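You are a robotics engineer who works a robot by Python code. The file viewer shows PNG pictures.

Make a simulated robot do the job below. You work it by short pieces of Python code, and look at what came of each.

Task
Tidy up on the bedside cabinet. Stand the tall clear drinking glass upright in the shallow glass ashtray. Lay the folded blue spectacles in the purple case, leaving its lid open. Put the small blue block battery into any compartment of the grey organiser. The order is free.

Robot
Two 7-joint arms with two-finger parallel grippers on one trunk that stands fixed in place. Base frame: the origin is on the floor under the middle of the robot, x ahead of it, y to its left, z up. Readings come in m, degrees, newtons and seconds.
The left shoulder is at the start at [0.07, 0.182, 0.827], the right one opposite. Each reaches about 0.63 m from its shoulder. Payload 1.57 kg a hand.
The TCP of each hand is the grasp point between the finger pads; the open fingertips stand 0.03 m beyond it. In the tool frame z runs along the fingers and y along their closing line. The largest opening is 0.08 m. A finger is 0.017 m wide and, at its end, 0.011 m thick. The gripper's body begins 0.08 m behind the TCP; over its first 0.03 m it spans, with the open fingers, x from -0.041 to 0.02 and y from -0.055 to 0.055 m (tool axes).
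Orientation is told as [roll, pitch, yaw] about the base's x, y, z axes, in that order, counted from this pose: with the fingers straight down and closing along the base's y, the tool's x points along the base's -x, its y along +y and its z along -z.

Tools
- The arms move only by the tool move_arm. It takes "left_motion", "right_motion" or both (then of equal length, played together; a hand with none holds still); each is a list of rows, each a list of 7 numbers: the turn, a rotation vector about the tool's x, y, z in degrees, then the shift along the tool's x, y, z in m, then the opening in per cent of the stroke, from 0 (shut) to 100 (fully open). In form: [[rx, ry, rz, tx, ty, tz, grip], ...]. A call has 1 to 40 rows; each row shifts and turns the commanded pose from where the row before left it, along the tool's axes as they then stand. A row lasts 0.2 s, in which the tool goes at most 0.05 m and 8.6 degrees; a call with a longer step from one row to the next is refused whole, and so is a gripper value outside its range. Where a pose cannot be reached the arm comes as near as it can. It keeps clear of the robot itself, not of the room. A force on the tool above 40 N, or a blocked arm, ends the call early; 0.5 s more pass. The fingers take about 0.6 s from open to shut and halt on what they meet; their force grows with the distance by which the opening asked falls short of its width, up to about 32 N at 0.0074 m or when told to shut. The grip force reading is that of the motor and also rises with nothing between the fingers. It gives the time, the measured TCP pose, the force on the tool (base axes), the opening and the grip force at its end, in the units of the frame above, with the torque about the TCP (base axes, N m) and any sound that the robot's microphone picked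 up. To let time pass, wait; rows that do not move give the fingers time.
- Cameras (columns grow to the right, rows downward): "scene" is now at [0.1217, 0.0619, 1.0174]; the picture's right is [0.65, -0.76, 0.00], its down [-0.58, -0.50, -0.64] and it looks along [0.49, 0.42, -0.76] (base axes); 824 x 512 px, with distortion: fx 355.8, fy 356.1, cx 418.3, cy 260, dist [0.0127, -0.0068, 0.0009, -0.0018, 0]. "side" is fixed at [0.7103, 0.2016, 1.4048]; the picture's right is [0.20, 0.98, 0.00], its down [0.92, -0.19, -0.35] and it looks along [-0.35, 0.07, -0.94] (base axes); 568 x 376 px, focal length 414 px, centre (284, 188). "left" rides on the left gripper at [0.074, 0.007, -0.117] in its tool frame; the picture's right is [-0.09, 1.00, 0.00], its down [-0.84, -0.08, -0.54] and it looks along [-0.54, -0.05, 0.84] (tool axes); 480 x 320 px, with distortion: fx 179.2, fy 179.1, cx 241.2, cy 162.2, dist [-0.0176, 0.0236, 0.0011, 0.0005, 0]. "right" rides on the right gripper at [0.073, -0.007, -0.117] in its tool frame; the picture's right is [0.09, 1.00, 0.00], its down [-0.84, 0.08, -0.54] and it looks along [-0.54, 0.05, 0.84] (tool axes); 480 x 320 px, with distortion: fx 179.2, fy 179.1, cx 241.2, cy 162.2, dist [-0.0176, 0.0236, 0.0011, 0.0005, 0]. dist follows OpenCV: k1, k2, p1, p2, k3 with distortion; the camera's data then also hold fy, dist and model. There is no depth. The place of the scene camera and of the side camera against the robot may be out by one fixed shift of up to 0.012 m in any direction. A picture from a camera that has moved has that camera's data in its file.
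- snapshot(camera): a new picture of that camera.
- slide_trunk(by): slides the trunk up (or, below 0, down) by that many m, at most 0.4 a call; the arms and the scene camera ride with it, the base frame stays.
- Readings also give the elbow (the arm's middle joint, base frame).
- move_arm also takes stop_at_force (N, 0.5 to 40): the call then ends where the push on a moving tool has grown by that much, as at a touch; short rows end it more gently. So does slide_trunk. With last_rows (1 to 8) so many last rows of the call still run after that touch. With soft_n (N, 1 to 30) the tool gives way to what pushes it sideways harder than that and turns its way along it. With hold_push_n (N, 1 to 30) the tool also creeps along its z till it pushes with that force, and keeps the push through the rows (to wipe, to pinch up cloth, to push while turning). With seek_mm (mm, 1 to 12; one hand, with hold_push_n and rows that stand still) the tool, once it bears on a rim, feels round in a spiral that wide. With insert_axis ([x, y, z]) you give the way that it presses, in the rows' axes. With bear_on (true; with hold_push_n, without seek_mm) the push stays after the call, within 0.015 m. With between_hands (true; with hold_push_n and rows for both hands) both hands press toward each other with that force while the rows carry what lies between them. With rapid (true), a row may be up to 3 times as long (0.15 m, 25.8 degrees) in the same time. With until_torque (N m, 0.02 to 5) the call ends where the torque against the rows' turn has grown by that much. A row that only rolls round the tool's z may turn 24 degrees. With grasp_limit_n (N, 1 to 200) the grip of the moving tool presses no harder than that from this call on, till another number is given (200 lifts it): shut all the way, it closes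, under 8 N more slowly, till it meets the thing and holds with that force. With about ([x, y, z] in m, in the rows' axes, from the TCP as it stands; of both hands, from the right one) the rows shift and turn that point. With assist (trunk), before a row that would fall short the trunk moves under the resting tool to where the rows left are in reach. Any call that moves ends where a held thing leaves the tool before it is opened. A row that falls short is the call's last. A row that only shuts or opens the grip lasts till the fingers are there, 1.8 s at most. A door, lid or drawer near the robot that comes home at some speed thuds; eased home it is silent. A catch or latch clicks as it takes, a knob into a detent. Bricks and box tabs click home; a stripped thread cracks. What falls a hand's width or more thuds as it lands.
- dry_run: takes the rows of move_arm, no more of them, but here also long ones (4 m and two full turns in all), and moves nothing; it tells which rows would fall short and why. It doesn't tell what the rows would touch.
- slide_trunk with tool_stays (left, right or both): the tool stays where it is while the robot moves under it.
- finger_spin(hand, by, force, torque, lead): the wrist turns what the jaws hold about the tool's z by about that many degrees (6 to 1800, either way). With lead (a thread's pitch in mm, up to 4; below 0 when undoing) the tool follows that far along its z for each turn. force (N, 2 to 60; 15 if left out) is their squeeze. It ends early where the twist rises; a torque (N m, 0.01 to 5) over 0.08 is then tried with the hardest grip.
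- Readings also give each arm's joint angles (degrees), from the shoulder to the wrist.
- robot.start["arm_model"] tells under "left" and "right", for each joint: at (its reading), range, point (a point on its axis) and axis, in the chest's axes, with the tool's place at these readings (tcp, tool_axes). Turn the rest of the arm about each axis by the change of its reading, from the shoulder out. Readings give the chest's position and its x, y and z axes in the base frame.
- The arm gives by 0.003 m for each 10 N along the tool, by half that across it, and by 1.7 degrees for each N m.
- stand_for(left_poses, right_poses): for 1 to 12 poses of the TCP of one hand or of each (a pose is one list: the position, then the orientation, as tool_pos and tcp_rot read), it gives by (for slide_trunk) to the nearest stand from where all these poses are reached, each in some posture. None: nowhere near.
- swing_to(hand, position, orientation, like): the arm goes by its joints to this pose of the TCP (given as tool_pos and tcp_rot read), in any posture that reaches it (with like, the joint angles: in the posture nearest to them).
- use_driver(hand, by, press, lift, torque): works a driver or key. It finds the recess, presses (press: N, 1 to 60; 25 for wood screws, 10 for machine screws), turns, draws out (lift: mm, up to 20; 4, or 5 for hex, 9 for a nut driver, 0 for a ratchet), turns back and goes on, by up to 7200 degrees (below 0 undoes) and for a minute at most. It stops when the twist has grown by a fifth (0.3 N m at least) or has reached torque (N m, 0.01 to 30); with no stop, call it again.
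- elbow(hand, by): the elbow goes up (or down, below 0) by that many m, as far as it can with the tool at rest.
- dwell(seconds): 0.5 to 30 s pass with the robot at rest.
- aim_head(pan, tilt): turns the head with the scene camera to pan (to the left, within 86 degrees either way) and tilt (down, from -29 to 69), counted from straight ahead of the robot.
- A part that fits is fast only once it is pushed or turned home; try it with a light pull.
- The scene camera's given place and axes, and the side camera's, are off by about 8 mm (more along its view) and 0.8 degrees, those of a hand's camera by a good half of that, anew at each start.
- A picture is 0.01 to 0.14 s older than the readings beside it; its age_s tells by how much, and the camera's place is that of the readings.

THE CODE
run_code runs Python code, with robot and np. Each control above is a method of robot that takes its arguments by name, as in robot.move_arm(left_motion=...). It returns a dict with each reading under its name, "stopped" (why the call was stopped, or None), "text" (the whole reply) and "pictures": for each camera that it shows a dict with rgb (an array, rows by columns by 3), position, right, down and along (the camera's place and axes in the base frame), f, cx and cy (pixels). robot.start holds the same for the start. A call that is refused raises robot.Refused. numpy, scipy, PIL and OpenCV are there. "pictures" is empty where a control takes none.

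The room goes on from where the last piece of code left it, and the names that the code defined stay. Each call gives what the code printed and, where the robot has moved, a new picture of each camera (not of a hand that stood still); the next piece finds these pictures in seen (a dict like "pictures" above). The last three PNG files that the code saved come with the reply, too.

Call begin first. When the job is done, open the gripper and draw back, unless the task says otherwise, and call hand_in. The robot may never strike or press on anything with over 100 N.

Request:
begin()

```text
The code runs in /workdir/runs/start0.
t: 0.0
left_tool_pos: [0.2747, 0.3507, 0.8331]
left_tcp_rot: [-0.2, 0.0, 0.0]
left_force: [-0.1, 0.4, 0.1]
left_ft_torque: [-0.02, -0.04, 0.0]
left_grip_width: 0.08
left_gripper_force: 0.1
left_joint angles: [-1.2, 122.5, 26.1, 84.6, 123.1, -113.6, 9.8]
left_elbow: [0.0919, 0.3607, 0.9507]
right_tool_pos: [0.3265, 0.0359, 0.826]
right_tcp_rot: [-0.1, 0.1, 0.0]
right_force: [-0.5, -1.0, 0.5]
right_ft_torque: [-0.05, -0.03, 0.03]
right_grip_width: 0.08
right_gripper_force: 0.0
right_joint angles: [120.9, -8.2, -74.2, 54.8, 110.6, -115.2, 72.0]
right_elbow: [0.2526, -0.128, 0.9402]
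trunk travel left (down, up): [-0.465, 0.475]
chest position: [0.0016, 0.0021, 0.8277]
chest axes: [[1.0, 0.0004, -0.002], [-0.0004, 1.0, -0.002], [0.002, 0.002, 1.0]]
head pan, tilt: [40.7, 49.7]
at 0 s; pictures: scene, right, left, side
```

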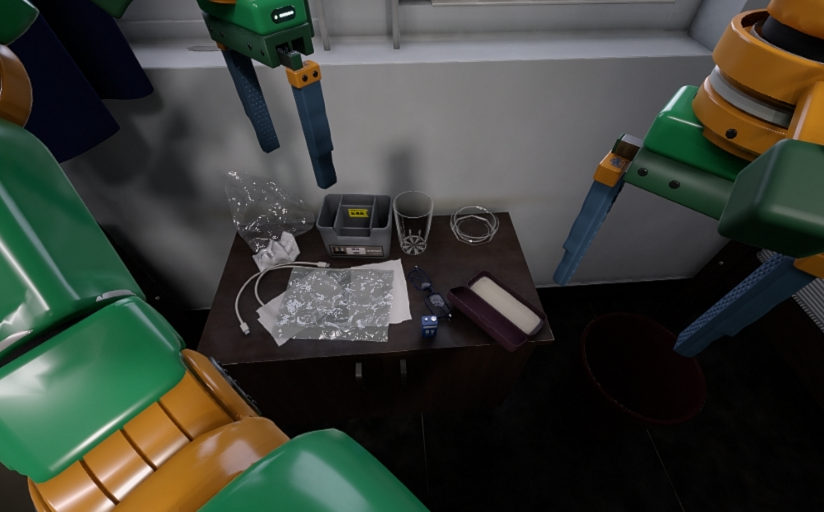

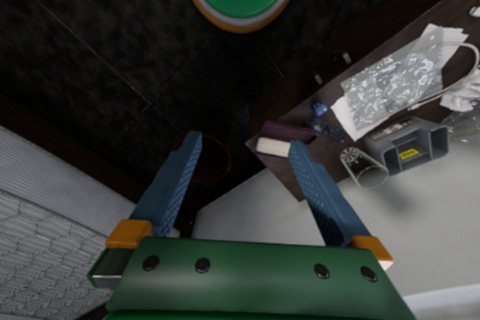

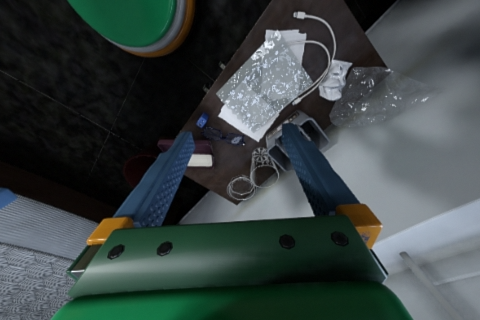

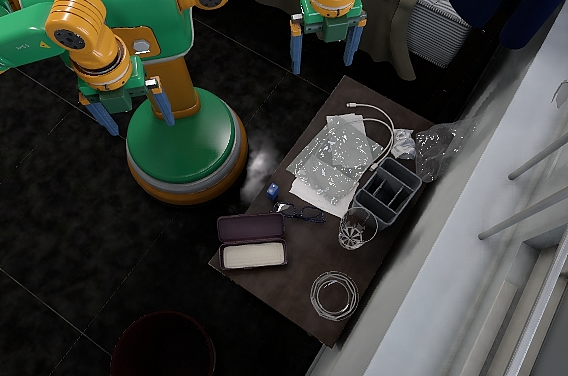

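```python
import cv2, json
from PIL import Image
S=robot.start
print(S.keys())
for k,v in S['pictures'].items():
    print(k,{a:(b if a!='rgb' else b.shape) for a,b in v.items()})
print(S['arm_model'])
def crop(p,box,sc,name):
    im=Image.fromarray(p['rgb']).crop(box)
    im=im.resize((int(im.width*sc),int(im.height*sc)),Image.BICUBIC)
    im.save(name)
crop(S['pictures']['scene'],(290,170,570,370),4,'a.png')
crop(S['pictures']['side'],(190,130,440,360),4,'b.png')
```

```text
dict_keys(['stopped', 'text', 't', 'left_tool_pos', 'left_tcp_rot', 'left_force', 'left_ft_torque', 'left_grip_width', 'left_gripper_force', 'left_joint angles', 'left_elbow', 'right_tool_pos', 'right_tcp_rot', 'right_force', 'right_ft_torque', 'right_grip_width', 'right_gripper_force', 'right_joint angles', 'right_elbow', 'trunk travel left (down, up)', 'chest position', 'chest axes', 'head pan, tilt', 'pictures', 'arm_model'])
scene {'position': array([0.1217, 0.0619, 1.0174]), 'right': array([ 6.518e-01, -7.584e-01,  2.000e-04]), 'down': array([-0.5795, -0.4983, -0.6449]), 'along': array([ 0.4891,  0.4202, -0.7643]), 'f': 355.8, 'cx': 418.3, 'cy': 260.0, 'fy': 356.1, 'dist': array([ 0.0127, -0.0068,  0.0009, -0.0018,  0.    ]), 'model': 'radial', 'age_s': 0.107, 'rgb': (512, 824, 3)}
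right {'position': array([0.2538, 0.03  , 0.9407]), 'right': array([-0.0942,  0.9955, -0.002 ]), 'down': array([0.8359, 0.0802, 0.5429]), 'along': array([ 0.5407,  0.0495, -0.8398]), 'f': 179.2, 'cx': 241.2, 'cy': 162.2, 'fy': 179.1, 'dist': array([-0.0176,  0.0236,  0.0011,  0.0005,  0.    ]), 'model': 'radial', 'age_s': 0.126, 'rgb': (320, 480, 3)}
left {'position': array([0.2001, 0.3581, 0.9505]), 'right': array([ 9.090e-02,  9.958e-01, -8.000e-04]), 'down': array([ 0.8378, -0.0761,  0.5408]), 'along': array([ 0.5384, -0.0499, -0.8412]), 'f': 179.2, 'cx': 241.2, 'cy': 162.2, 'fy': 179.1, 'dist': array([-0.0176,  0.0236,  0.0011,  0.0005,  0.    ]), 'model': 'radial', 'age_s': 0.124, 'rgb': (320, 480, 3)}
side {'position': array([0.7103, 0.2016, 1.4048]), 'right': array([0.2025, 0.9793, 0.    ]), 'down': array([ 0.9162, -0.1894, -0.353 ]), 'along': array([-0.3457,  0.0715, -0.9356]), 'f': 413.7, 'cx': 284.0, 'cy': 188.0, 'age_s': 0.112, 'rgb': (376, 568, 3)}
{'left': {'at': [-1.15, 122.49, 26.08, 84.6, 123.13, -113.63, 9.79], 'range': [[-66.0, 170.0], [-23.0, 147.0], [-147.0, 147.0], [2.0, 144.0], [-164.0, 164.0], [-115.0, 115.0], [-172.0, 172.0]], 'point': [[0.0683, 0.1281, 0.0002], [0.0683, 0.1804, 0.0003], [0.069, 0.2356, 0.0356], [0.0907, 0.3591, 0.1259], [0.1472, 0.3682, 0.1632], [0.2708, 0.3468, 0.2184], [0.2709, 0.3469, 0.1634]], 'axis': [[0.0, -1.0, -0.002], [0.9998, 0.0, -0.0181], [-0.0097, -0.8424, -0.5387], [0.4258, 0.484, -0.7645], [-0.9017, 0.1565, -0.4031], [-0.1695, -0.9855, -0.0035], [-0.003, -0.003, 1.0]], 'slides': [False, False, False, False, False, False, False], 'tcp': [0.2714, 0.3474, 0.0084], 'tool_axes': [[-1.0, -0.0005, -0.003], [-0.0005, 1.0, 0.003], [0.003, 0.003, -1.0]]}, 'right': {'at': [120.88, -8.23, -74.16, 54.81, 110.64, -115.16, 72.01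], 'range': [[-66.0, 170.0], [-23.0, 147.0], [-147.0, 147.0], [2.0, 144.0], [-164.0, 164.0], [-115.0, 115.0], [-172.0, 172.0]], 'point': [[0.0683, -0.1315, -0.0003], [0.0683, -0.1837, -0.0004], [0.1239, -0.1744, 0.033], [0.2478, -0.1314, 0.1146], [0.2846, -0.0856, 0.1495], [0.3226, 0.0323, 0.2083], [0.3229, 0.0324, 0.1533]], 'axis': [[0.0, -1.0, -0.002], [0.5149, 0.0017, -0.8572], [0.8484, 0.142, 0.5099], [-0.4619, -0.2718, 0.8442], [0.2776, 0.8598, 0.4287], [0.9511, -0.3088, 0.0035], [0.0045, 0.0027, -1.0]], 'slides': [False, False, False, False, False, False, False], 'tcp': [0.3236, 0.0329, -0.0017], 'tool_axes': [[-1.0, 0.0, -0.0045], [0.0, 1.0, 0.0027], [0.0045, 0.0027, -1.0]]}}
at 0 s; pictures: a.png, b.png
```

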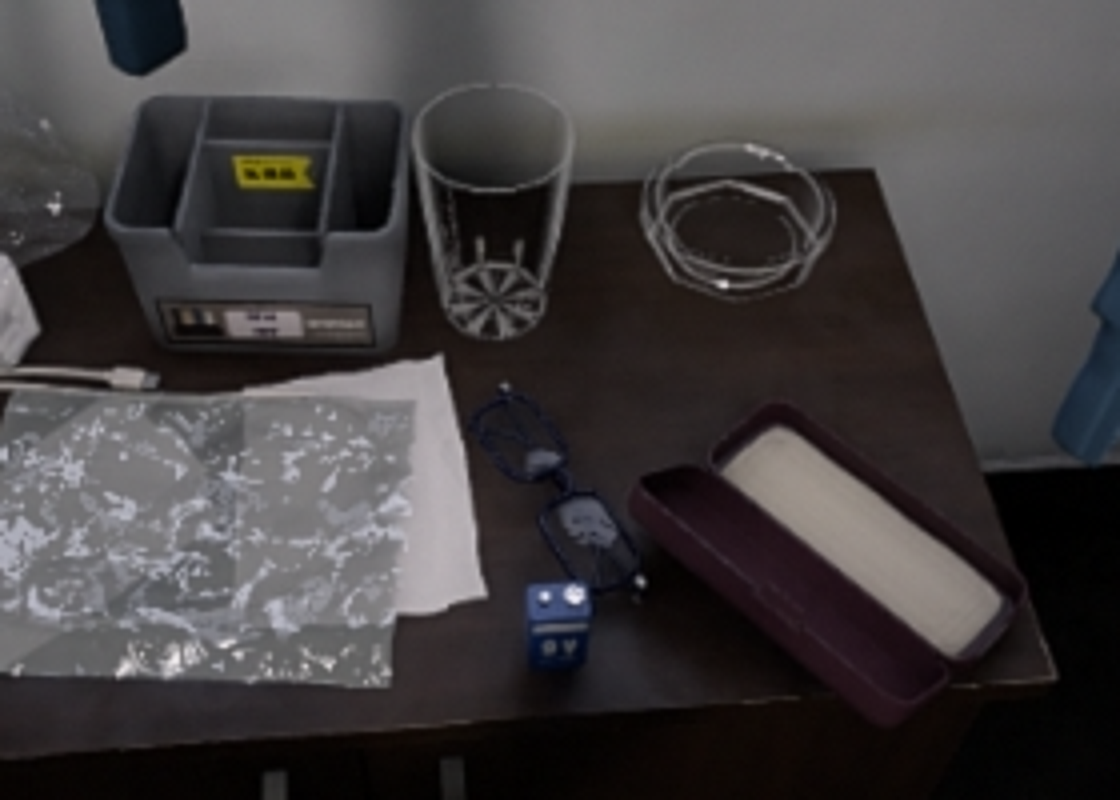

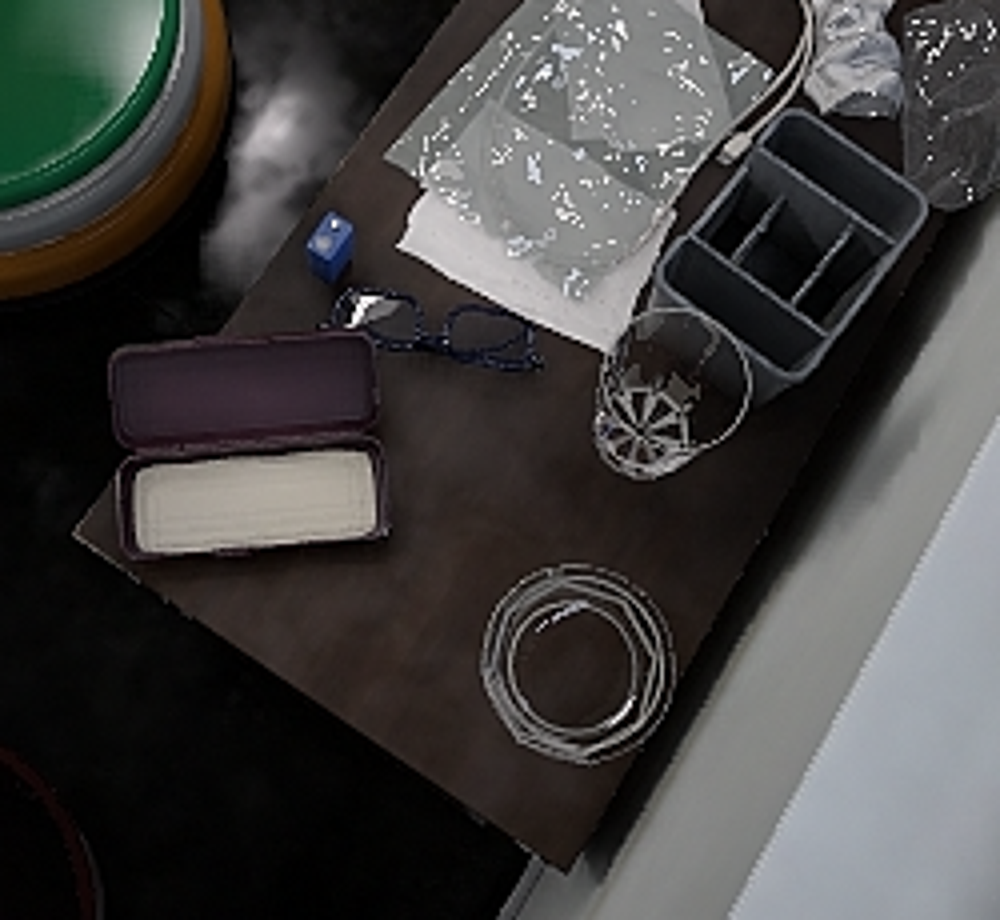

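```python
from scipy.spatial.transform import Rotation as Rot, Slerp
np.set_printoptions(precision=4,suppress=True,linewidth=150)
def Kd(p):
    K=np.array([[p['f'],0,p['cx']],[0,p.get('fy',p['f']),p['cy']],[0,0,1.]])
    return K,np.array(p.get('dist',np.zeros(5)),float)
def Rc(p):
    M=np.array([p['right'],p['down'],p['along']],float).T
    u,s,vt=np.linalg.svd(M); return u@vt
def ray(p,uv):
    K,d=Kd(p)
    x=cv2.undistortPoints(np.array([[uv]],float),K,d)[0,0]
    v=Rc(p)@np.array([x[0],x[1],1]); return np.array(p['position'],float),v/np.linalg.norm(v)
def proj(p,X):
    K,d=Kd(p); X=np.atleast_2d(X)
    Xc=(X-p['position'])@Rc(p)
    return cv2.projectPoints(Xc,np.zeros(3),np.zeros(3),K,d)[0][:,0]
def onz(p,uv,z):
    o,v=ray(p,uv); return o+v*(z-o[2])/v[2]
def tri(*obs):
    A=np.zeros((3,3));b=np.zeros(3);rs=[]
    for p,uv in obs:
        o,v=ray(p,uv);M=np.eye(3)-np.outer(v,v);A+=M;b+=M@o;rs.append((o,M))
    X=np.linalg.solve(A,b)
    return X,np.array([np.linalg.norm(M@(X-o)) for o,M in rs])
P0=S['pictures']
def ca(x,y): return (290+x/4-0.5,170+y/4-0.5)
def cb(x,y): return (190+x/4-0.5,130+y/4-0.5)
pts={'cornerFR':((1057,680),(73,533)),'cornerBR':((875,170),(570,874)),'batt top':((560,597),(330,232)),
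'glass base':((497,298),(643,435)),'glass rim':((493,137),(678,380)),'ash rim':((738,210),(580,663)),
'spec end1':((505,388),(540,365)),'spec end2':((640,582),(325,325)),'case far':((778,403),(390,535)),'case near':((1025,588),(125,560)),
'org R back':((400,103),(805,375)),'org L back':((148,100),(925,200)),'org R front':((400,225),(657,280)),'org L front':((110,222),(790,112))}
for k,(a,b) in pts.items():
    print(k,*tri((P0['scene'],ca(*a)),(P0['side'],cb(*b))))
```

```text
cornerFR [0.502  0.0699 0.4514] [0.005 0.005]
cornerBR [0.7376 0.3057 0.4486] [0.0045 0.0045]
batt top [0.3682 0.2459 0.5005] [0.0026 0.0026]
glass base [0.5119 0.4052 0.4525] [0.004 0.004]
glass rim [0.5108 0.4062 0.5662] [0.0033 0.0033]
ash rim [0.6331 0.3345 0.4739] [0.0045 0.0045]
spec end1 [0.4609 0.3545 0.4637] [0.0045 0.0045]
spec end2 [0.413  0.2342 0.4683] [0.0037 0.0037]
case far [0.542  0.2465 0.4635] [0.0035 0.0035]
case near [0.5256 0.1    0.465 ] [0.0065 0.0065]
org R back [0.5176 0.4776 0.5449] [0.0018 0.0018]
org L back [0.4336 0.5729 0.5473] [0.0028 0.0028]
org R front [0.4503 0.4128 0.549 ] [0.002 0.002]
org L front [0.3651 0.5161 0.5469] [0.0044 0.0044]
at 0 s; pictures: none, as the robot has not moved
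```

```python
R0=np.diag([-1.,1,-1])
def rpy2R(r): return Rot.from_euler('xyz',r,degrees=True).as_matrix()@R0
def R2rpy(R): return Rot.from_matrix(R@R0.T).as_euler('xyz',degrees=True)
ST=dict(S)
GR={'left':100,'right':100}
def upd(r):
    for k,v in r.items():
        if k not in('pictures',): ST[k]=v
    return r
def pose(h): return np.array(ST[h+'_tool_pos'],float),rpy2R(ST[h+'_tcp_rot'])
def rows_to(p0,Ra,p1,Rb,g,step=0.03,astep=7,n=None):
    p0=np.array(p0,float);p1=np.array(p1,float)
    rv=Rot.from_matrix(Ra.T@Rb).as_rotvec()
    if n is None: n=max(1,int(np.ceil(np.linalg.norm(p1-p0)/step-1e-6)),int(np.ceil(np.degrees(np.linalg.norm(rv))/astep-1e-6)))
    out=[];R=Ra.copy();dR=Rot.from_rotvec(rv/n).as_matrix()
    for i in range(n):
        t=R.T@(p1-p0)/n
        out.append([*map(float,np.degrees(rv/n)),*map(float,t),float(g)]);R=R@dR
    return out
def path(h,wps,g=None,step=0.03,astep=7):
    p,R=pose(h);rows=[]
    if g is None:g=GR[h]
    for w in wps:
        p1=p if w[0] is None else np.array(w[0],float)
        R1=R if w[1] is None else (w[1] if np.shape(w[1])==(3,3) else rpy2R(w[1]))
        rows+=rows_to(p,R,p1,R1,g,step,astep);p,R=p1,R1
    return rows
def show(r,h='left'):
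    print('t',r.get('t'),'stopped',r.get('stopped'),'| pos',r.get(h+'_tool_pos'),'rot',r.get(h+'_tcp_rot'),'F',r.get(h+'_force'),'T',r.get(h+'_ft_torque'),'w',r.get(h+'_grip_width'),'gf',r.get(h+'_gripper_force'),'\n   q',r.get(h+'_joint angles'),'elb',r.get(h+'_elbow'),'chest',r.get('chest position'))
    for l in r['text'].split('\n'):
        if not any(l.startswith(k) for k in('t:','left_','right_','trunk travel','chest ','head pan')): print('   >',l)
def go(h,wps,g=None,step=0.03,astep=7,**kw):
    rows=path(h,wps,g,step,astep)
    if g is not None: GR[h]=g
    r=upd(robot.move_arm(**{h+'_motion':rows},**kw));show(r,h);return r
def dry(h,wps,g=None,step=0.03,astep=7):
    r=robot.dry_run(**{h+'_motion':path(h,wps,g,step,astep)});print(r['text']);return r
for k,(a,b) in {'lid far':((635,490),(372,337)),'lid near':((880,727),(112,352)),'hinge far':((712,460),(380,440)),'hinge near':((950,665),(122,455))}.items():
    print(k,*tri((P0['scene'],ca(*a)),(P0['side'],cb(*b))))
# sill edge: line in scene (140,68)-(712,57); line in side (376,376)-(480,190)
def plane(p,a,b):
    o,v=ray(p,a);_,w=ray(p,b);n=np.cross(v,w);return o,n/np.linalg.norm(n)
o,n=plane(P0['side'],(373,360),(440,236))
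for uv in[(200,67),(420,63),(700,58)]:
    o2,v=ray(P0['scene'],uv);print('sill',o2+v*((o-o2)@n)/(v@n))
dry('right',[([0.30,-0.15,0.83],[0,0,0])])
```

```text
lid far [0.4346 0.2572 0.4955] [0.0025 0.0025]
lid near [0.4112 0.1123 0.4903] [0.0055 0.0055]
hinge far [0.4884 0.2506 0.4685] [0.0021 0.0021]
hinge near [0.4668 0.1068 0.4694] [0.0056 0.0056]
sill [0.3544 0.7229 0.7778]
sill [0.6043 0.4725 0.775 ]
sill [0.9511 0.1255 0.7696]
every row is in reach
at 0 s; pictures: scene, side
```

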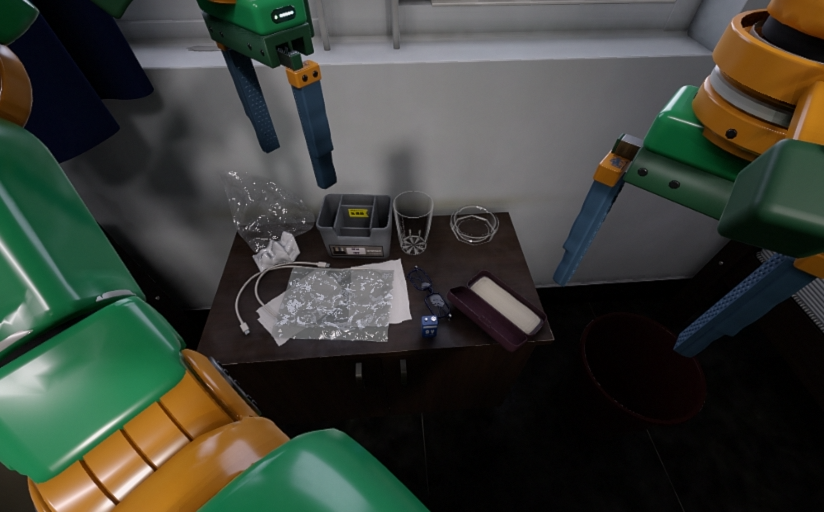

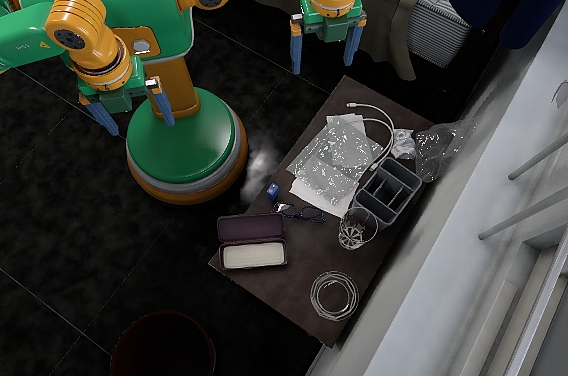

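```python
from scipy.optimize import least_squares
AM=S['arm_model']
def fk(h,q,chest=None):
    m=AM[h];R=np.eye(3);t=np.zeros(3);pts=[]
    for i in range(7):
        a=np.array(m['axis'][i]);a=a/np.linalg.norm(a);p=np.array(m['point'][i])
        pts.append(R@p+t)
        Ri=Rot.from_rotvec(a*np.radians(q[i]-m['at'][i])).as_matrix()
        t=R@(p-Ri@p)+t;R=R@Ri
    C=np.array(ST['chest axes']).T; c=np.array(ST['chest position'] if chest is None else chest)
    return C@(R@np.array(m['tcp'])+t)+c, C@R@np.array(m['tool_axes']).T, np.array(pts)@C.T+c
def ik(h,p,R,q0,chest=None,w=1e-4):
    rg=np.array(AM[h]['range']);q0=np.clip(q0,rg[:,0]+1.5,rg[:,1]-1.5)
    def f(q):
        a,B,_=fk(h,q,chest)
        return np.r_[a-p,0.2*Rot.from_matrix(B@R.T).as_rotvec(),w*0.1*(q-q0)]
    s=least_squares(f,q0,bounds=(rg[:,0]+1,rg[:,1]-1))
    return s.x,np.linalg.norm(s.fun[:6])
print(fk('left',ST['left_joint angles']))
go('right',[([0.27,-0.15,0.83],[0,0,0])])
r=upd(robot.slide_trunk(by=-0.14));show(r);show(r,'right')
```

```text
(array([0.273 , 0.3497, 0.8348]), array([[-1.    , -0.0011,  0.001 ],
       [-0.0011,  1.    ,  0.0016],
       [-0.001 ,  0.0016, -1.    ]]), array([[0.0698, 0.1302, 0.8275],
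       [0.0698, 0.1825, 0.8275],
       [0.0706, 0.2378, 0.8627],
       [0.0925, 0.3615, 0.9527],
       [0.1491, 0.3706, 0.9899],
       [0.2729, 0.3494, 1.0448],
       [0.2728, 0.3494, 0.9898]]))
t 2.5 stopped None | pos [0.2697, -0.1498, 0.8275] rot [-0.1, 0.1, 0.0] F [-0.7, -0.5, 0.0] T [0.01, -0.02, 0.02] w 0.08 gf 0.1 
   q [137.8, 43.7, -91.4, 105.4, 133.4, -109.7, 69.1] elb [0.1844, -0.3165, 0.9546] chest [0.0015, 0.0007, 0.8278]
   > right joints allow a turn about the tool's z of: [120.0, -50.0]
t 4.8 stopped None | pos [0.2755, 0.3499, 0.694] rot [-0.2, 0.0, 0.1] F [0.5, -0.7, 0.1] T [-0.01, 0.0, 0.0] w 0.08 gf 0.2 
   q [-1.3, 122.3, 25.9, 84.5, 123.0, -113.5, 9.6] elb [0.0934, 0.3609, 0.8146] chest [0.0002, 0.0011, 0.6887]
t 4.8 stopped None | pos [0.2696, -0.1508, 0.688] rot [-0.1, 0.1, 0.0] F [0.7, 0.6, -0.3] T [0.0, -0.03, 0.0] w 0.08 gf 0.0 
   q [137.9, 43.9, -91.6, 105.6, 133.4, -109.6, 69.0] elb [0.1861, -0.3174, 0.8136] chest [0.0002, 0.0011, 0.6887]
at 5 s; pictures: scene, right, left, side
```

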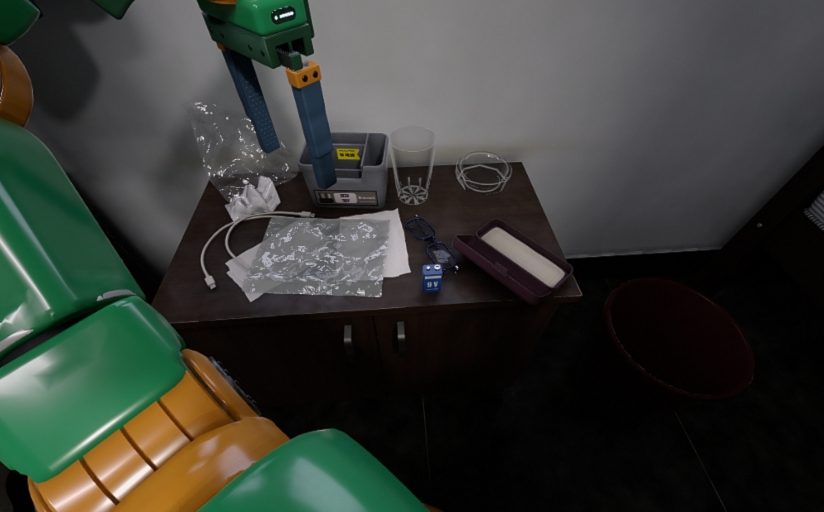

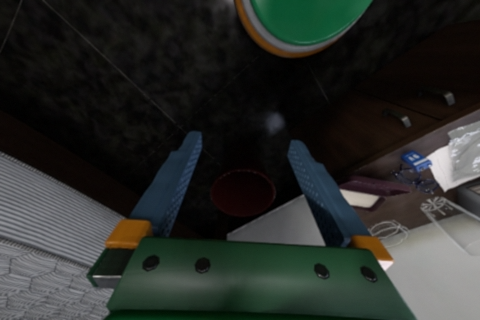

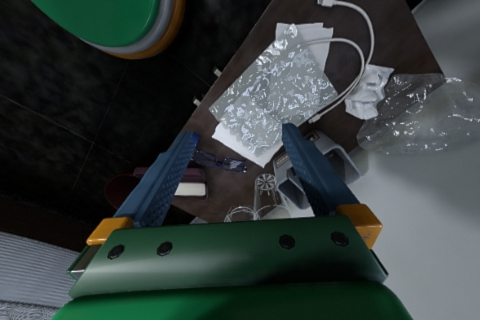

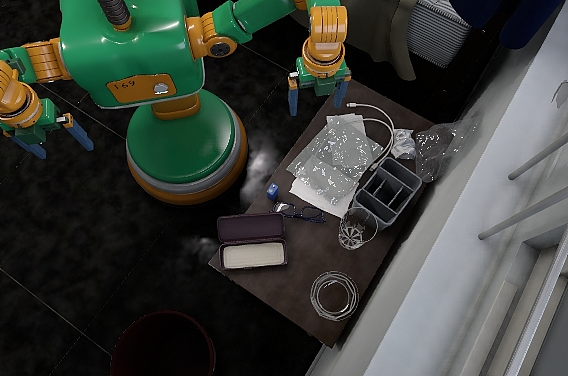

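```python
V={}
def keep(name,cams=('left','scene')):
    for c in cams:
        r=robot.snapshot(camera=c); p=dict(r['pictures'][c]); p['cam']=c
        if c in('left','right'): p['tp'],p['tR']=pose(c)
        V[name+'_'+c]=p
def big(p,name,sc=3,box=None,gam=0.7):
    a=(255*(p['rgb']/255.)**gam).astype(np.uint8)
    im=Image.fromarray(a)
    if box: im=im.crop(box)
    im.resize((int(im.width*sc),int(im.height*sc)),Image.BICUBIC).save(name)
for c in('scene','side','left','right'):
    V['s0_'+c]=dict(P0[c]);V['s0_'+c]['cam']=c
    if c in('left','right'): V['s0_'+c]['tp']=np.array(S[c+'_tool_pos']);V['s0_'+c]['tR']=rpy2R(S[c+'_tcp_rot'])
keep('v1')
go('left',[([0.38,0.26,0.60],[0,0,20])])
keep('v2')
big(V['v2_left'],'a.png')
big(V['v1_scene'],'b.png',4,(290,110,590,320))
```

```text
t 6.4 stopped None | pos [0.3829, 0.2599, 0.5995] rot [0.4, 0.2, 19.7] F [0.0, 0.2, 0.6] T [0.02, -0.02, 0.04] w 0.08 gf 0.0 
   q [-37.5, 138.0, 38.1, 83.1, 127.2, -85.8, 41.8] elb [0.1878, 0.318, 0.8121] chest [0.0017, 0.0012, 0.6867]
   > left joints allow a turn about the tool's z of: [220.0, -130.0]
at 6 s; pictures: scene, left, side, a.png, b.png
```

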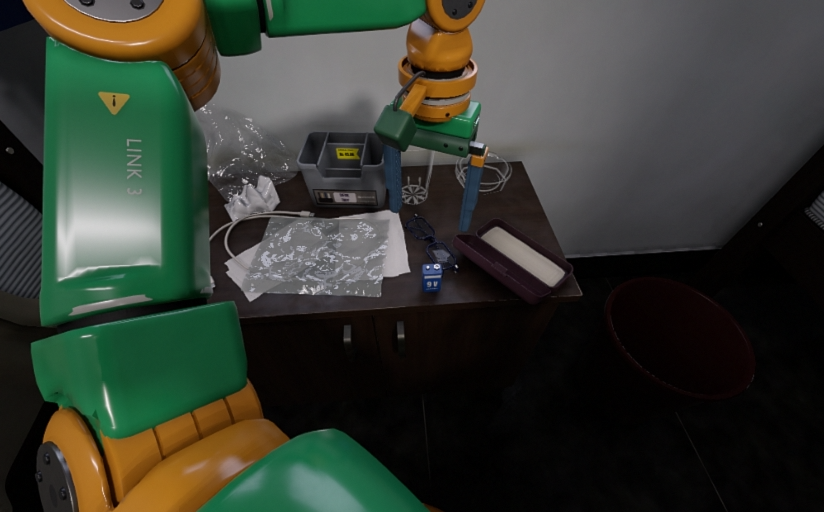

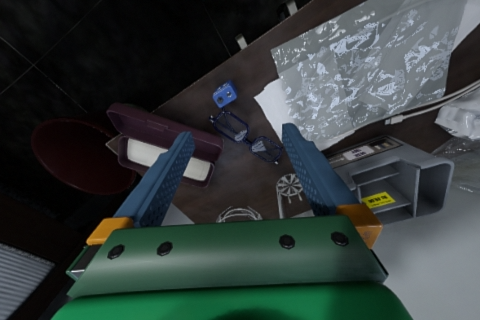

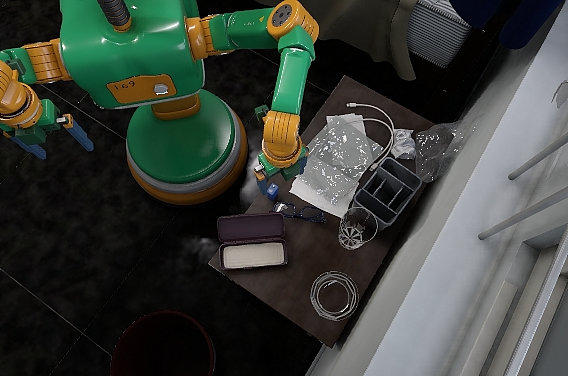

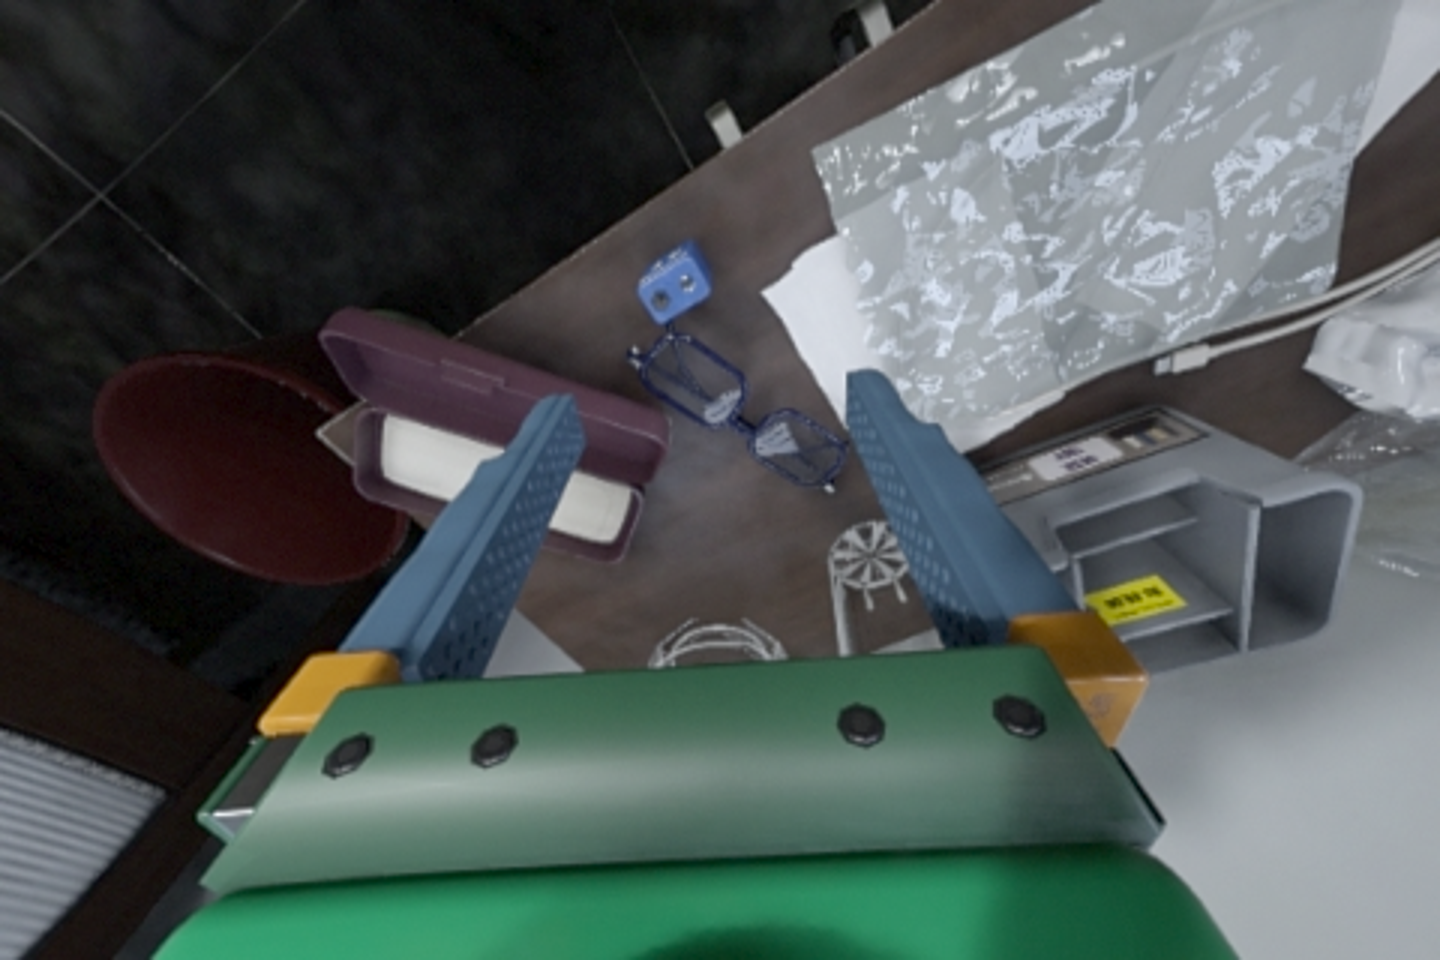

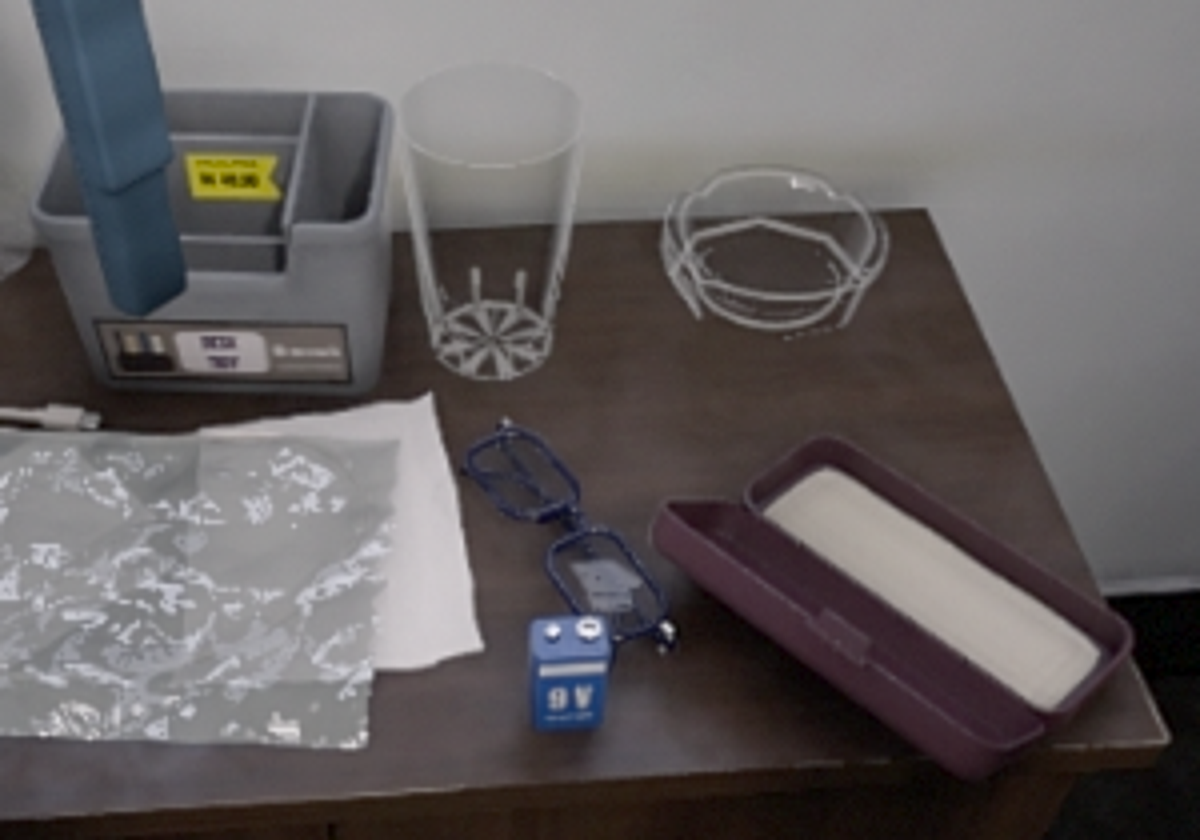

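```python
go('left',[([0.42,0.27,0.56],[0,0,-25])]);keep('v3')
go('left',[([0.42,0.29,0.56],[0,0,65])]);keep('v4')
go('left',[([0.43,0.25,0.57],[0,0,150])]);keep('v5')
big(V['v3_left'],'a.png');big(V['v4_left'],'b.png');big(V['v5_left'],'c.png')
```

```text
t 8.2 stopped None | pos [0.4177, 0.2708, 0.5609] rot [0.0, -0.1, -25.0] F [-0.4, 0.0, 0.3] T [0.04, -0.02, 0.0] w 0.08 gf 0.0 
   q [-51.5, 138.5, 44.7, 72.8, 121.8, -82.9, -6.9] elb [0.2161, 0.3158, 0.7848] chest [0.0017, 0.0012, 0.6867]
   > left joints allow a turn about the tool's z of: [170.0, -180.0]
t 11.7 stopped None | pos [0.418, 0.2895, 0.5578] rot [-0.1, 0.1, 65.3] F [0.3, -0.1, 0.4] T [0.05, 0.0, 0.0] w 0.08 gf 0.0 
   q [-48.4, 140.8, 34.2, 69.4, 128.8, -79.5, 76.2] elb [0.2158, 0.3131, 0.7912] chest [0.002, 0.0007, 0.6883]
   > left joints allow a turn about the tool's z of: [250.0, -100.0]
t 14.9 stopped None | pos [0.4289, 0.249, 0.5707] rot [-0.3, -0.1, 150.0] F [0.7, -0.2, 0.4] T [0.02, -0.04, -0.03] w 0.08 gf 0.1 
   q [-50.8, 147.2, 39.8, 66.8, 129.6, -82.1, 166.4] elb [0.2284, 0.2907, 0.7954] chest [0.0007, 0.0002, 0.6857]
   > left joints allow a turn about the tool's z of: [340.0, 0.0]
at 15 s; pictures: scene, left, side, a.png, b.png, c.png
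```

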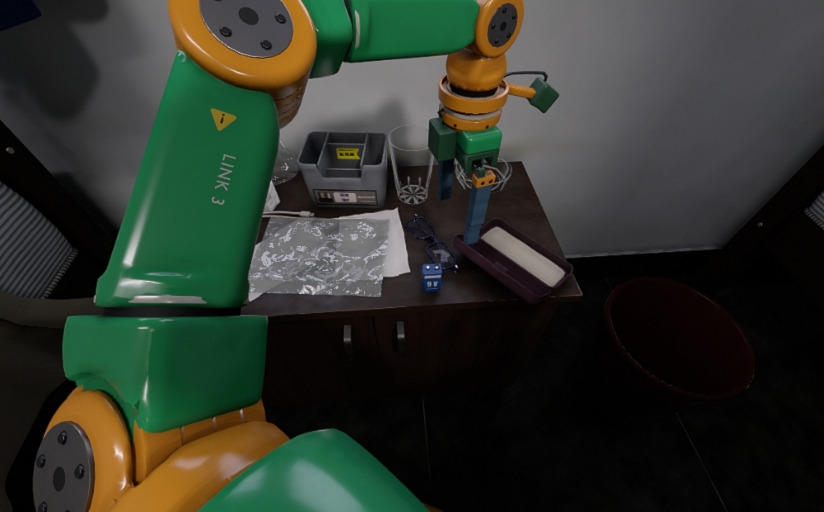

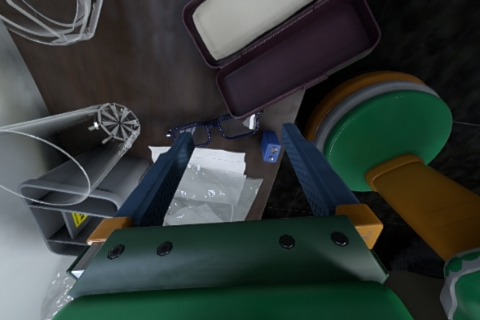

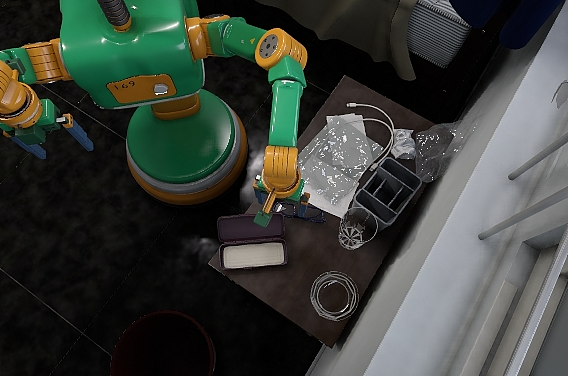

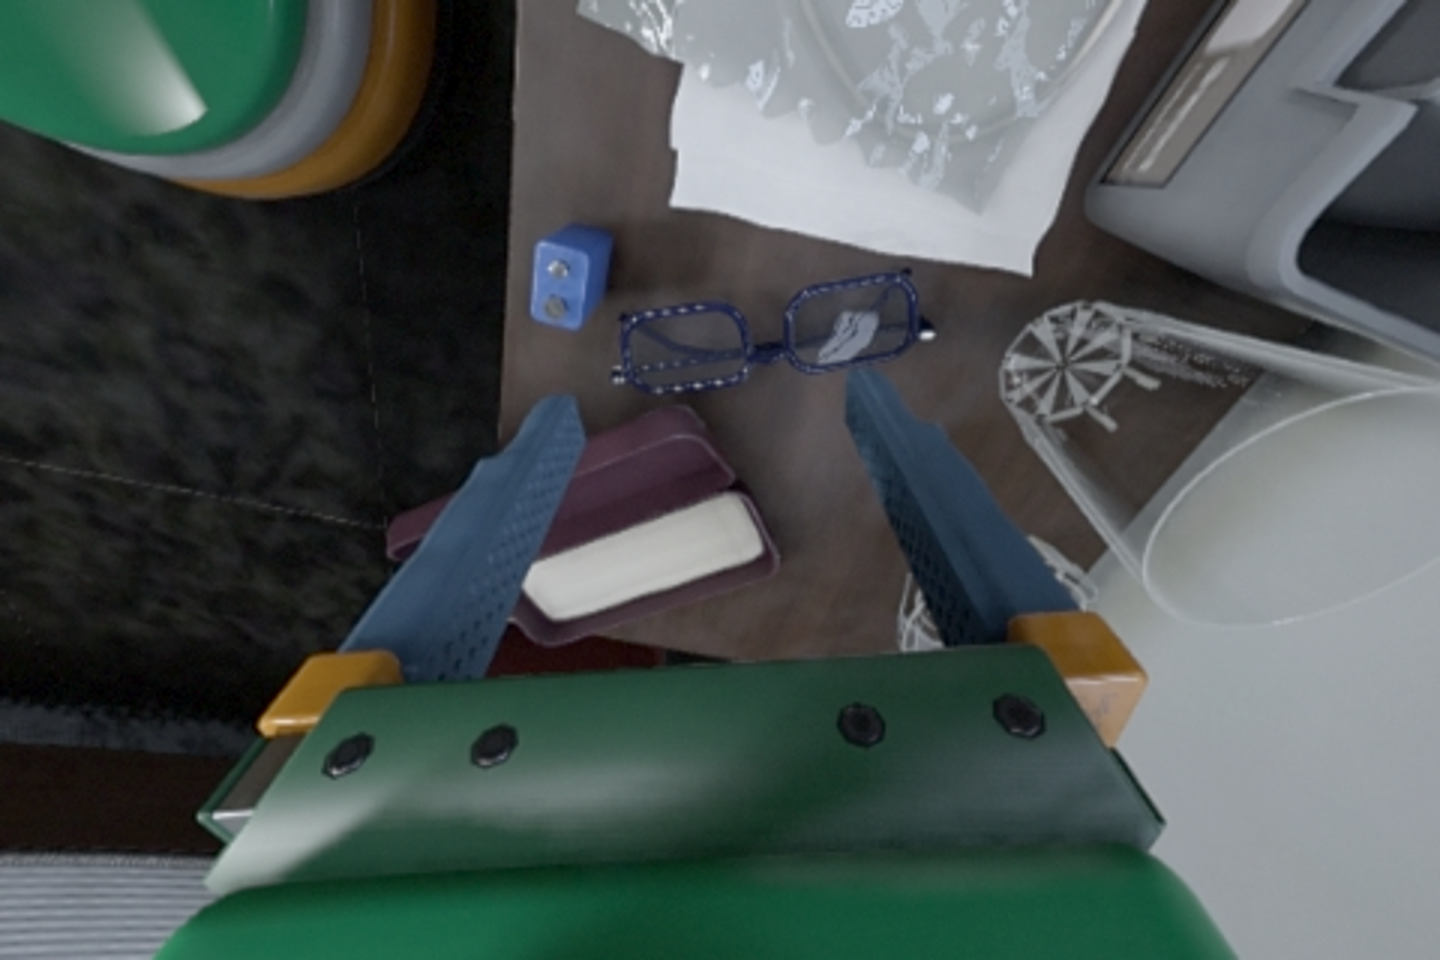

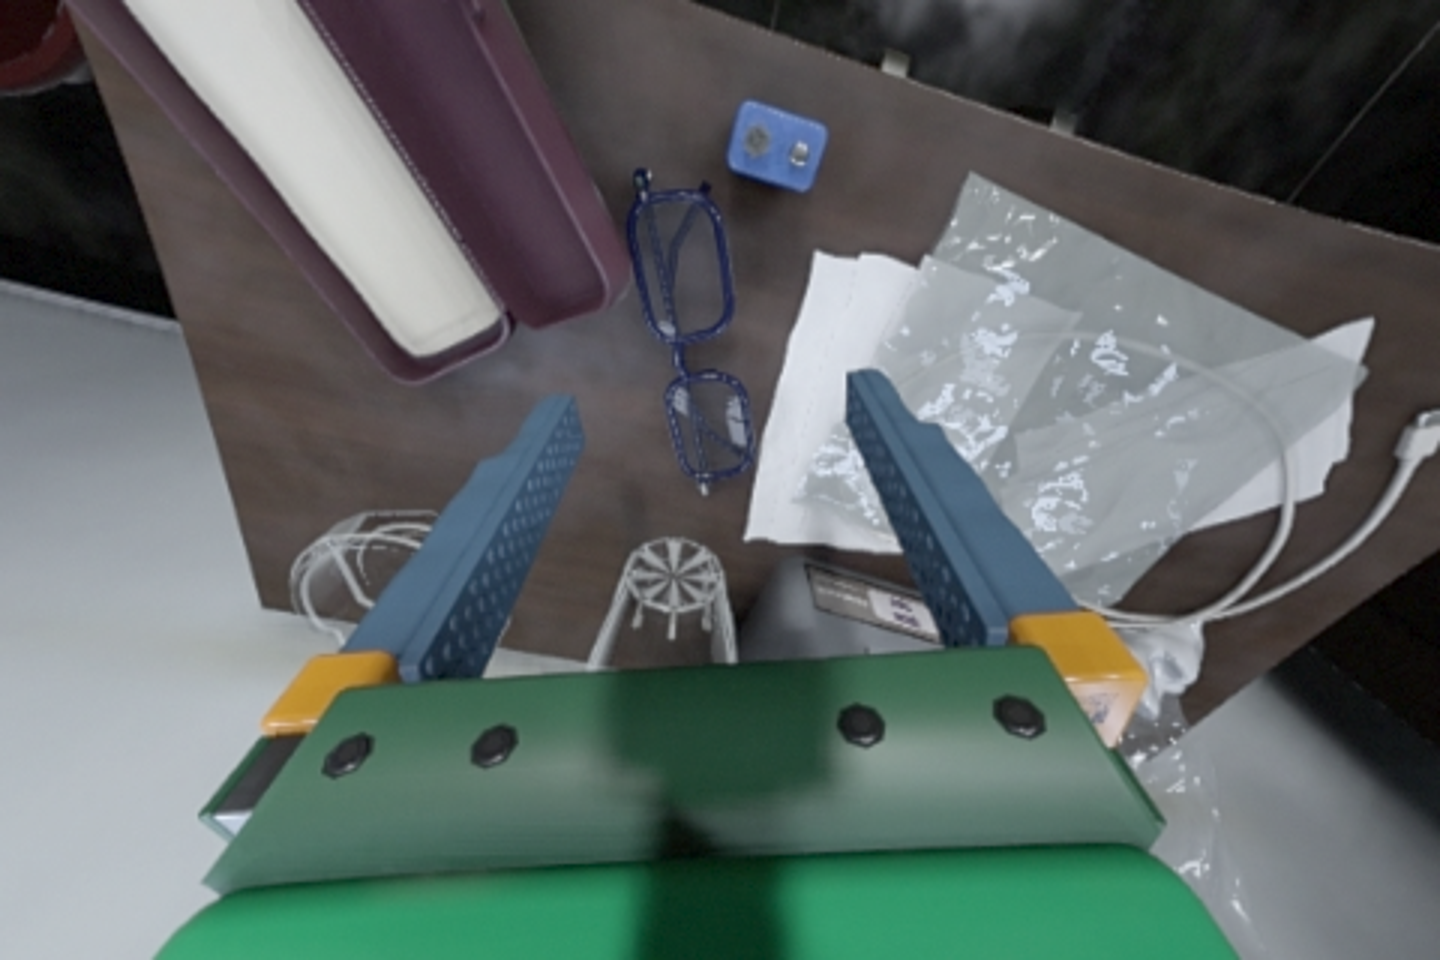

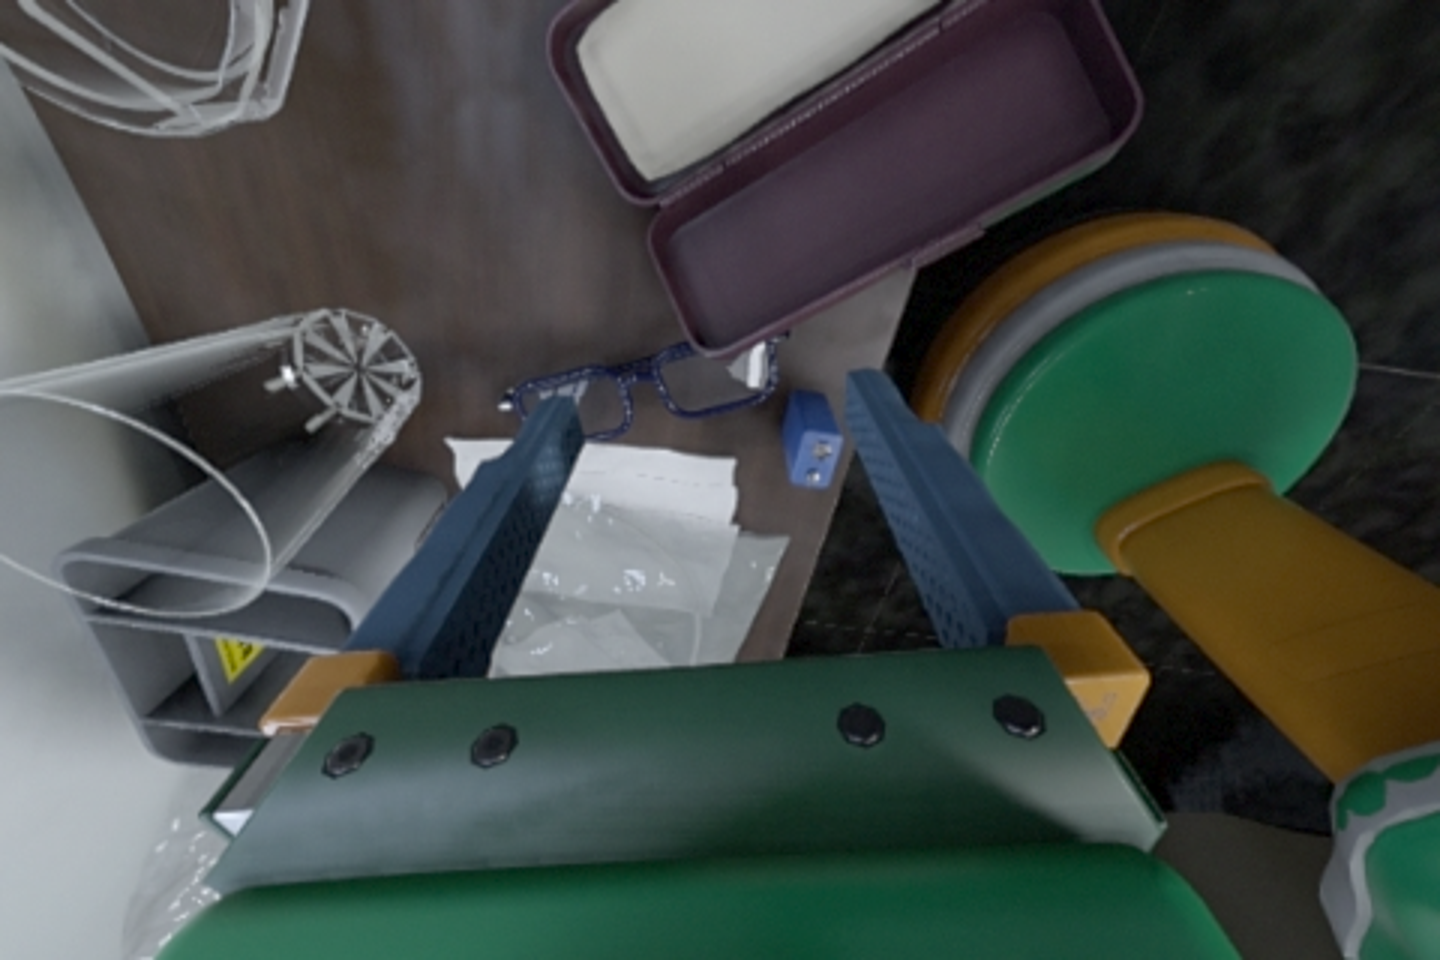

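```python
def c3(x,y): return (x/3-0.5,y/3-0.5)
def cc(x,y): return (290+x/4-0.5,110+y/4-0.5)
OBS={'v2_left':(c3,dict(ts=(687,283),tl=(660,298),pA=(762,292),fo=(812,149),gb=(868,555),e1=(829,487),e2=(634,353),FR=(317,432))),
'v3_left':(c3,dict(ts=(558,268),tl=(555,306),pA=(670,206),pB=(1031,275),fo=(578,13),gb=(1066,364),e1=(927,332),e2=(617,377))),
'v4_left':(c3,dict(ts=(799,153),tl=(757,141),pA=(815,251),pB=(744,540),fo=(971,172),gb=(672,577),e1=(704,487),e2=(642,178),BR=(262,606))),
'v5_left':(c3,dict(ts=(814,476),tl=(821,449),pA=(735,459),pB=(445,438),fo=(789,536),gb=(357,369),e1=(505,403))),
'v1_scene':(cc,dict(ts=(552,631),tl=(589,627),pA=(483,650),pB=(431,392),fo=(367,747),gb=(492,340),e1=(507,426),e2=(665,638),FR=(1169,740),BR=(928,209))),
's0_scene':(ca,dict(ts=(545,598),tl=(574,594),pA=(487,597),pB=(442,354),fo=(390,688),gb=(497,298),e1=(505,388),e2=(640,582),FR=(1057,680),BR=(875,170))),
's0_side':(cb,dict(ts=(335,224),tl=(320,243),pA=(396,246),fo=(385,157),gb=(643,435),e1=(540,365),FR=(73,533),BR=(570,874)))}
CAL={c:np.zeros(6) for c in('left','scene','side','right')}
def cor(p,cal=None):
    d=(CAL if cal is None else cal)[p['cam']];R=Rc(p);q=dict(p)
    q['position']=np.array(p['position'])+R@d[:3];R=R@Rot.from_rotvec(d[3:]).as_matrix()
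    q['right'],q['down'],q['along']=R.T;return q
def BA():
    global CAL,PT
    names=sorted({k for v in OBS.values() for k in v[1]})
    X0=[tri(*[(cor(V[v]),f(*o[n])) for v,(f,o) in OBS.items() if n in o])[0] for n in names]
    cams=['left','scene','side']
    def f_(x,det=False):
        cal={c:x[6*i:6*i+6] for i,c in enumerate(cams)};X=dict(zip(names,x[18:].reshape(-1,3)));r=[]
        for v,(f,o) in OBS.items():
            p=cor(V[v],cal);e=proj(p,np.array([X[n] for n in o]))-np.array([f(*o[n]) for n in o]);r.append(e.ravel()/0.6)
            if det:print(v,np.round(np.linalg.norm(e,axis=1),1))
        for c,s,a in zip(cams,(0.004,0.009,0.009),(0.4,0.7,0.7)): r+=[cal[c][:3]/s,cal[c][3:]/np.radians(a)]
        return np.concatenate(r)
    s=least_squares(f_,np.r_[np.zeros(18),np.ravel(X0)],x_scale=0.01,loss='soft_l1');f_(s.x,True)
    cov=np.linalg.inv(s.jac.T@s.jac);sd=np.sqrt(np.diag(cov))
    for i,c in enumerate(cams): CAL[c]=s.x[6*i:6*i+6];print(c,CAL[c][:3],np.degrees(CAL[c][3:]))
    PT=dict(zip(names,s.x[18:].reshape(-1,3)))
    for i,n in enumerate(names):print(n,PT[n],sd[18+3*i:21+3*i])
BA()
p=cor(V['v4_left'])
for y in(-0.04,0.04):
    for x in(-0.0085,0.0085): print(x,y,(proj(p,p['tp']+p['tR']@[x,y,0.03])+0.5)*3)
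```

```text
v2_left [1.3 0.9 1.3 1.1 2.1 1.2 0.5 0.9]
v3_left [0.7 1.1 0.2 0.3 0.7 0.9 0.5 0.2]
v4_left [0.4 0.6 0.3 0.2 1.  0.6 0.6 0.4 0.3]
v5_left [0.6 0.8 0.1 0.8 0.7 0.8 0.7]
v1_scene [0.1 0.3 0.2 0.4 0.6 0.3 0.3 0.5 0.1 0.3]
s0_scene [0.3 0.1 0.2 0.3 0.7 0.5 0.3 1.6 0.4 0.2]
s0_side [0.4 0.8 0.4 0.6 0.6 0.7 0.1 0.3]
left [0.0025 0.0039 0.0037] [-0.0028  0.6688 -0.3588]
scene [ 0.0035  0.0058 -0.0041] [-0.4626  0.2618 -0.3627]
side [-0.0011  0.0003  0.0082] [-0.0483 -0.1785 -0.3326]
BR [0.7362 0.2992 0.4416] [0.0028 0.0021 0.0059]
FR [0.5018 0.0621 0.4445] [0.0019 0.0015 0.0058]
e1 [0.458  0.3479 0.4556] [0.0008 0.0009 0.0056]
e2 [0.4105 0.2259 0.456 ] [0.0007 0.0006 0.0057]
fo [0.3055 0.2836 0.443 ] [0.0009 0.0008 0.0057]
gb [0.5087 0.3996 0.4429] [0.0013 0.0014 0.0057]
pA [0.3668 0.2799 0.4449] [0.0005 0.0005 0.0057]
pB [0.4604 0.3944 0.4448] [0.0012 0.0014 0.0058]
tl [0.372  0.2348 0.4901] [0.0005 0.0006 0.0056]
ts [0.3627 0.2436 0.49  ] [0.0006 0.0006 0.0056]
-0.0085 -0.04 [[586.0873 450.7146]]
0.0085 -0.04 [[573.4338 400.3073]]
-0.0085 0.04 [[844.1972 431.2615]]
0.0085 0.04 [[846.3828 378.66  ]]
at 15 s; pictures: none, as the robot has not moved
```

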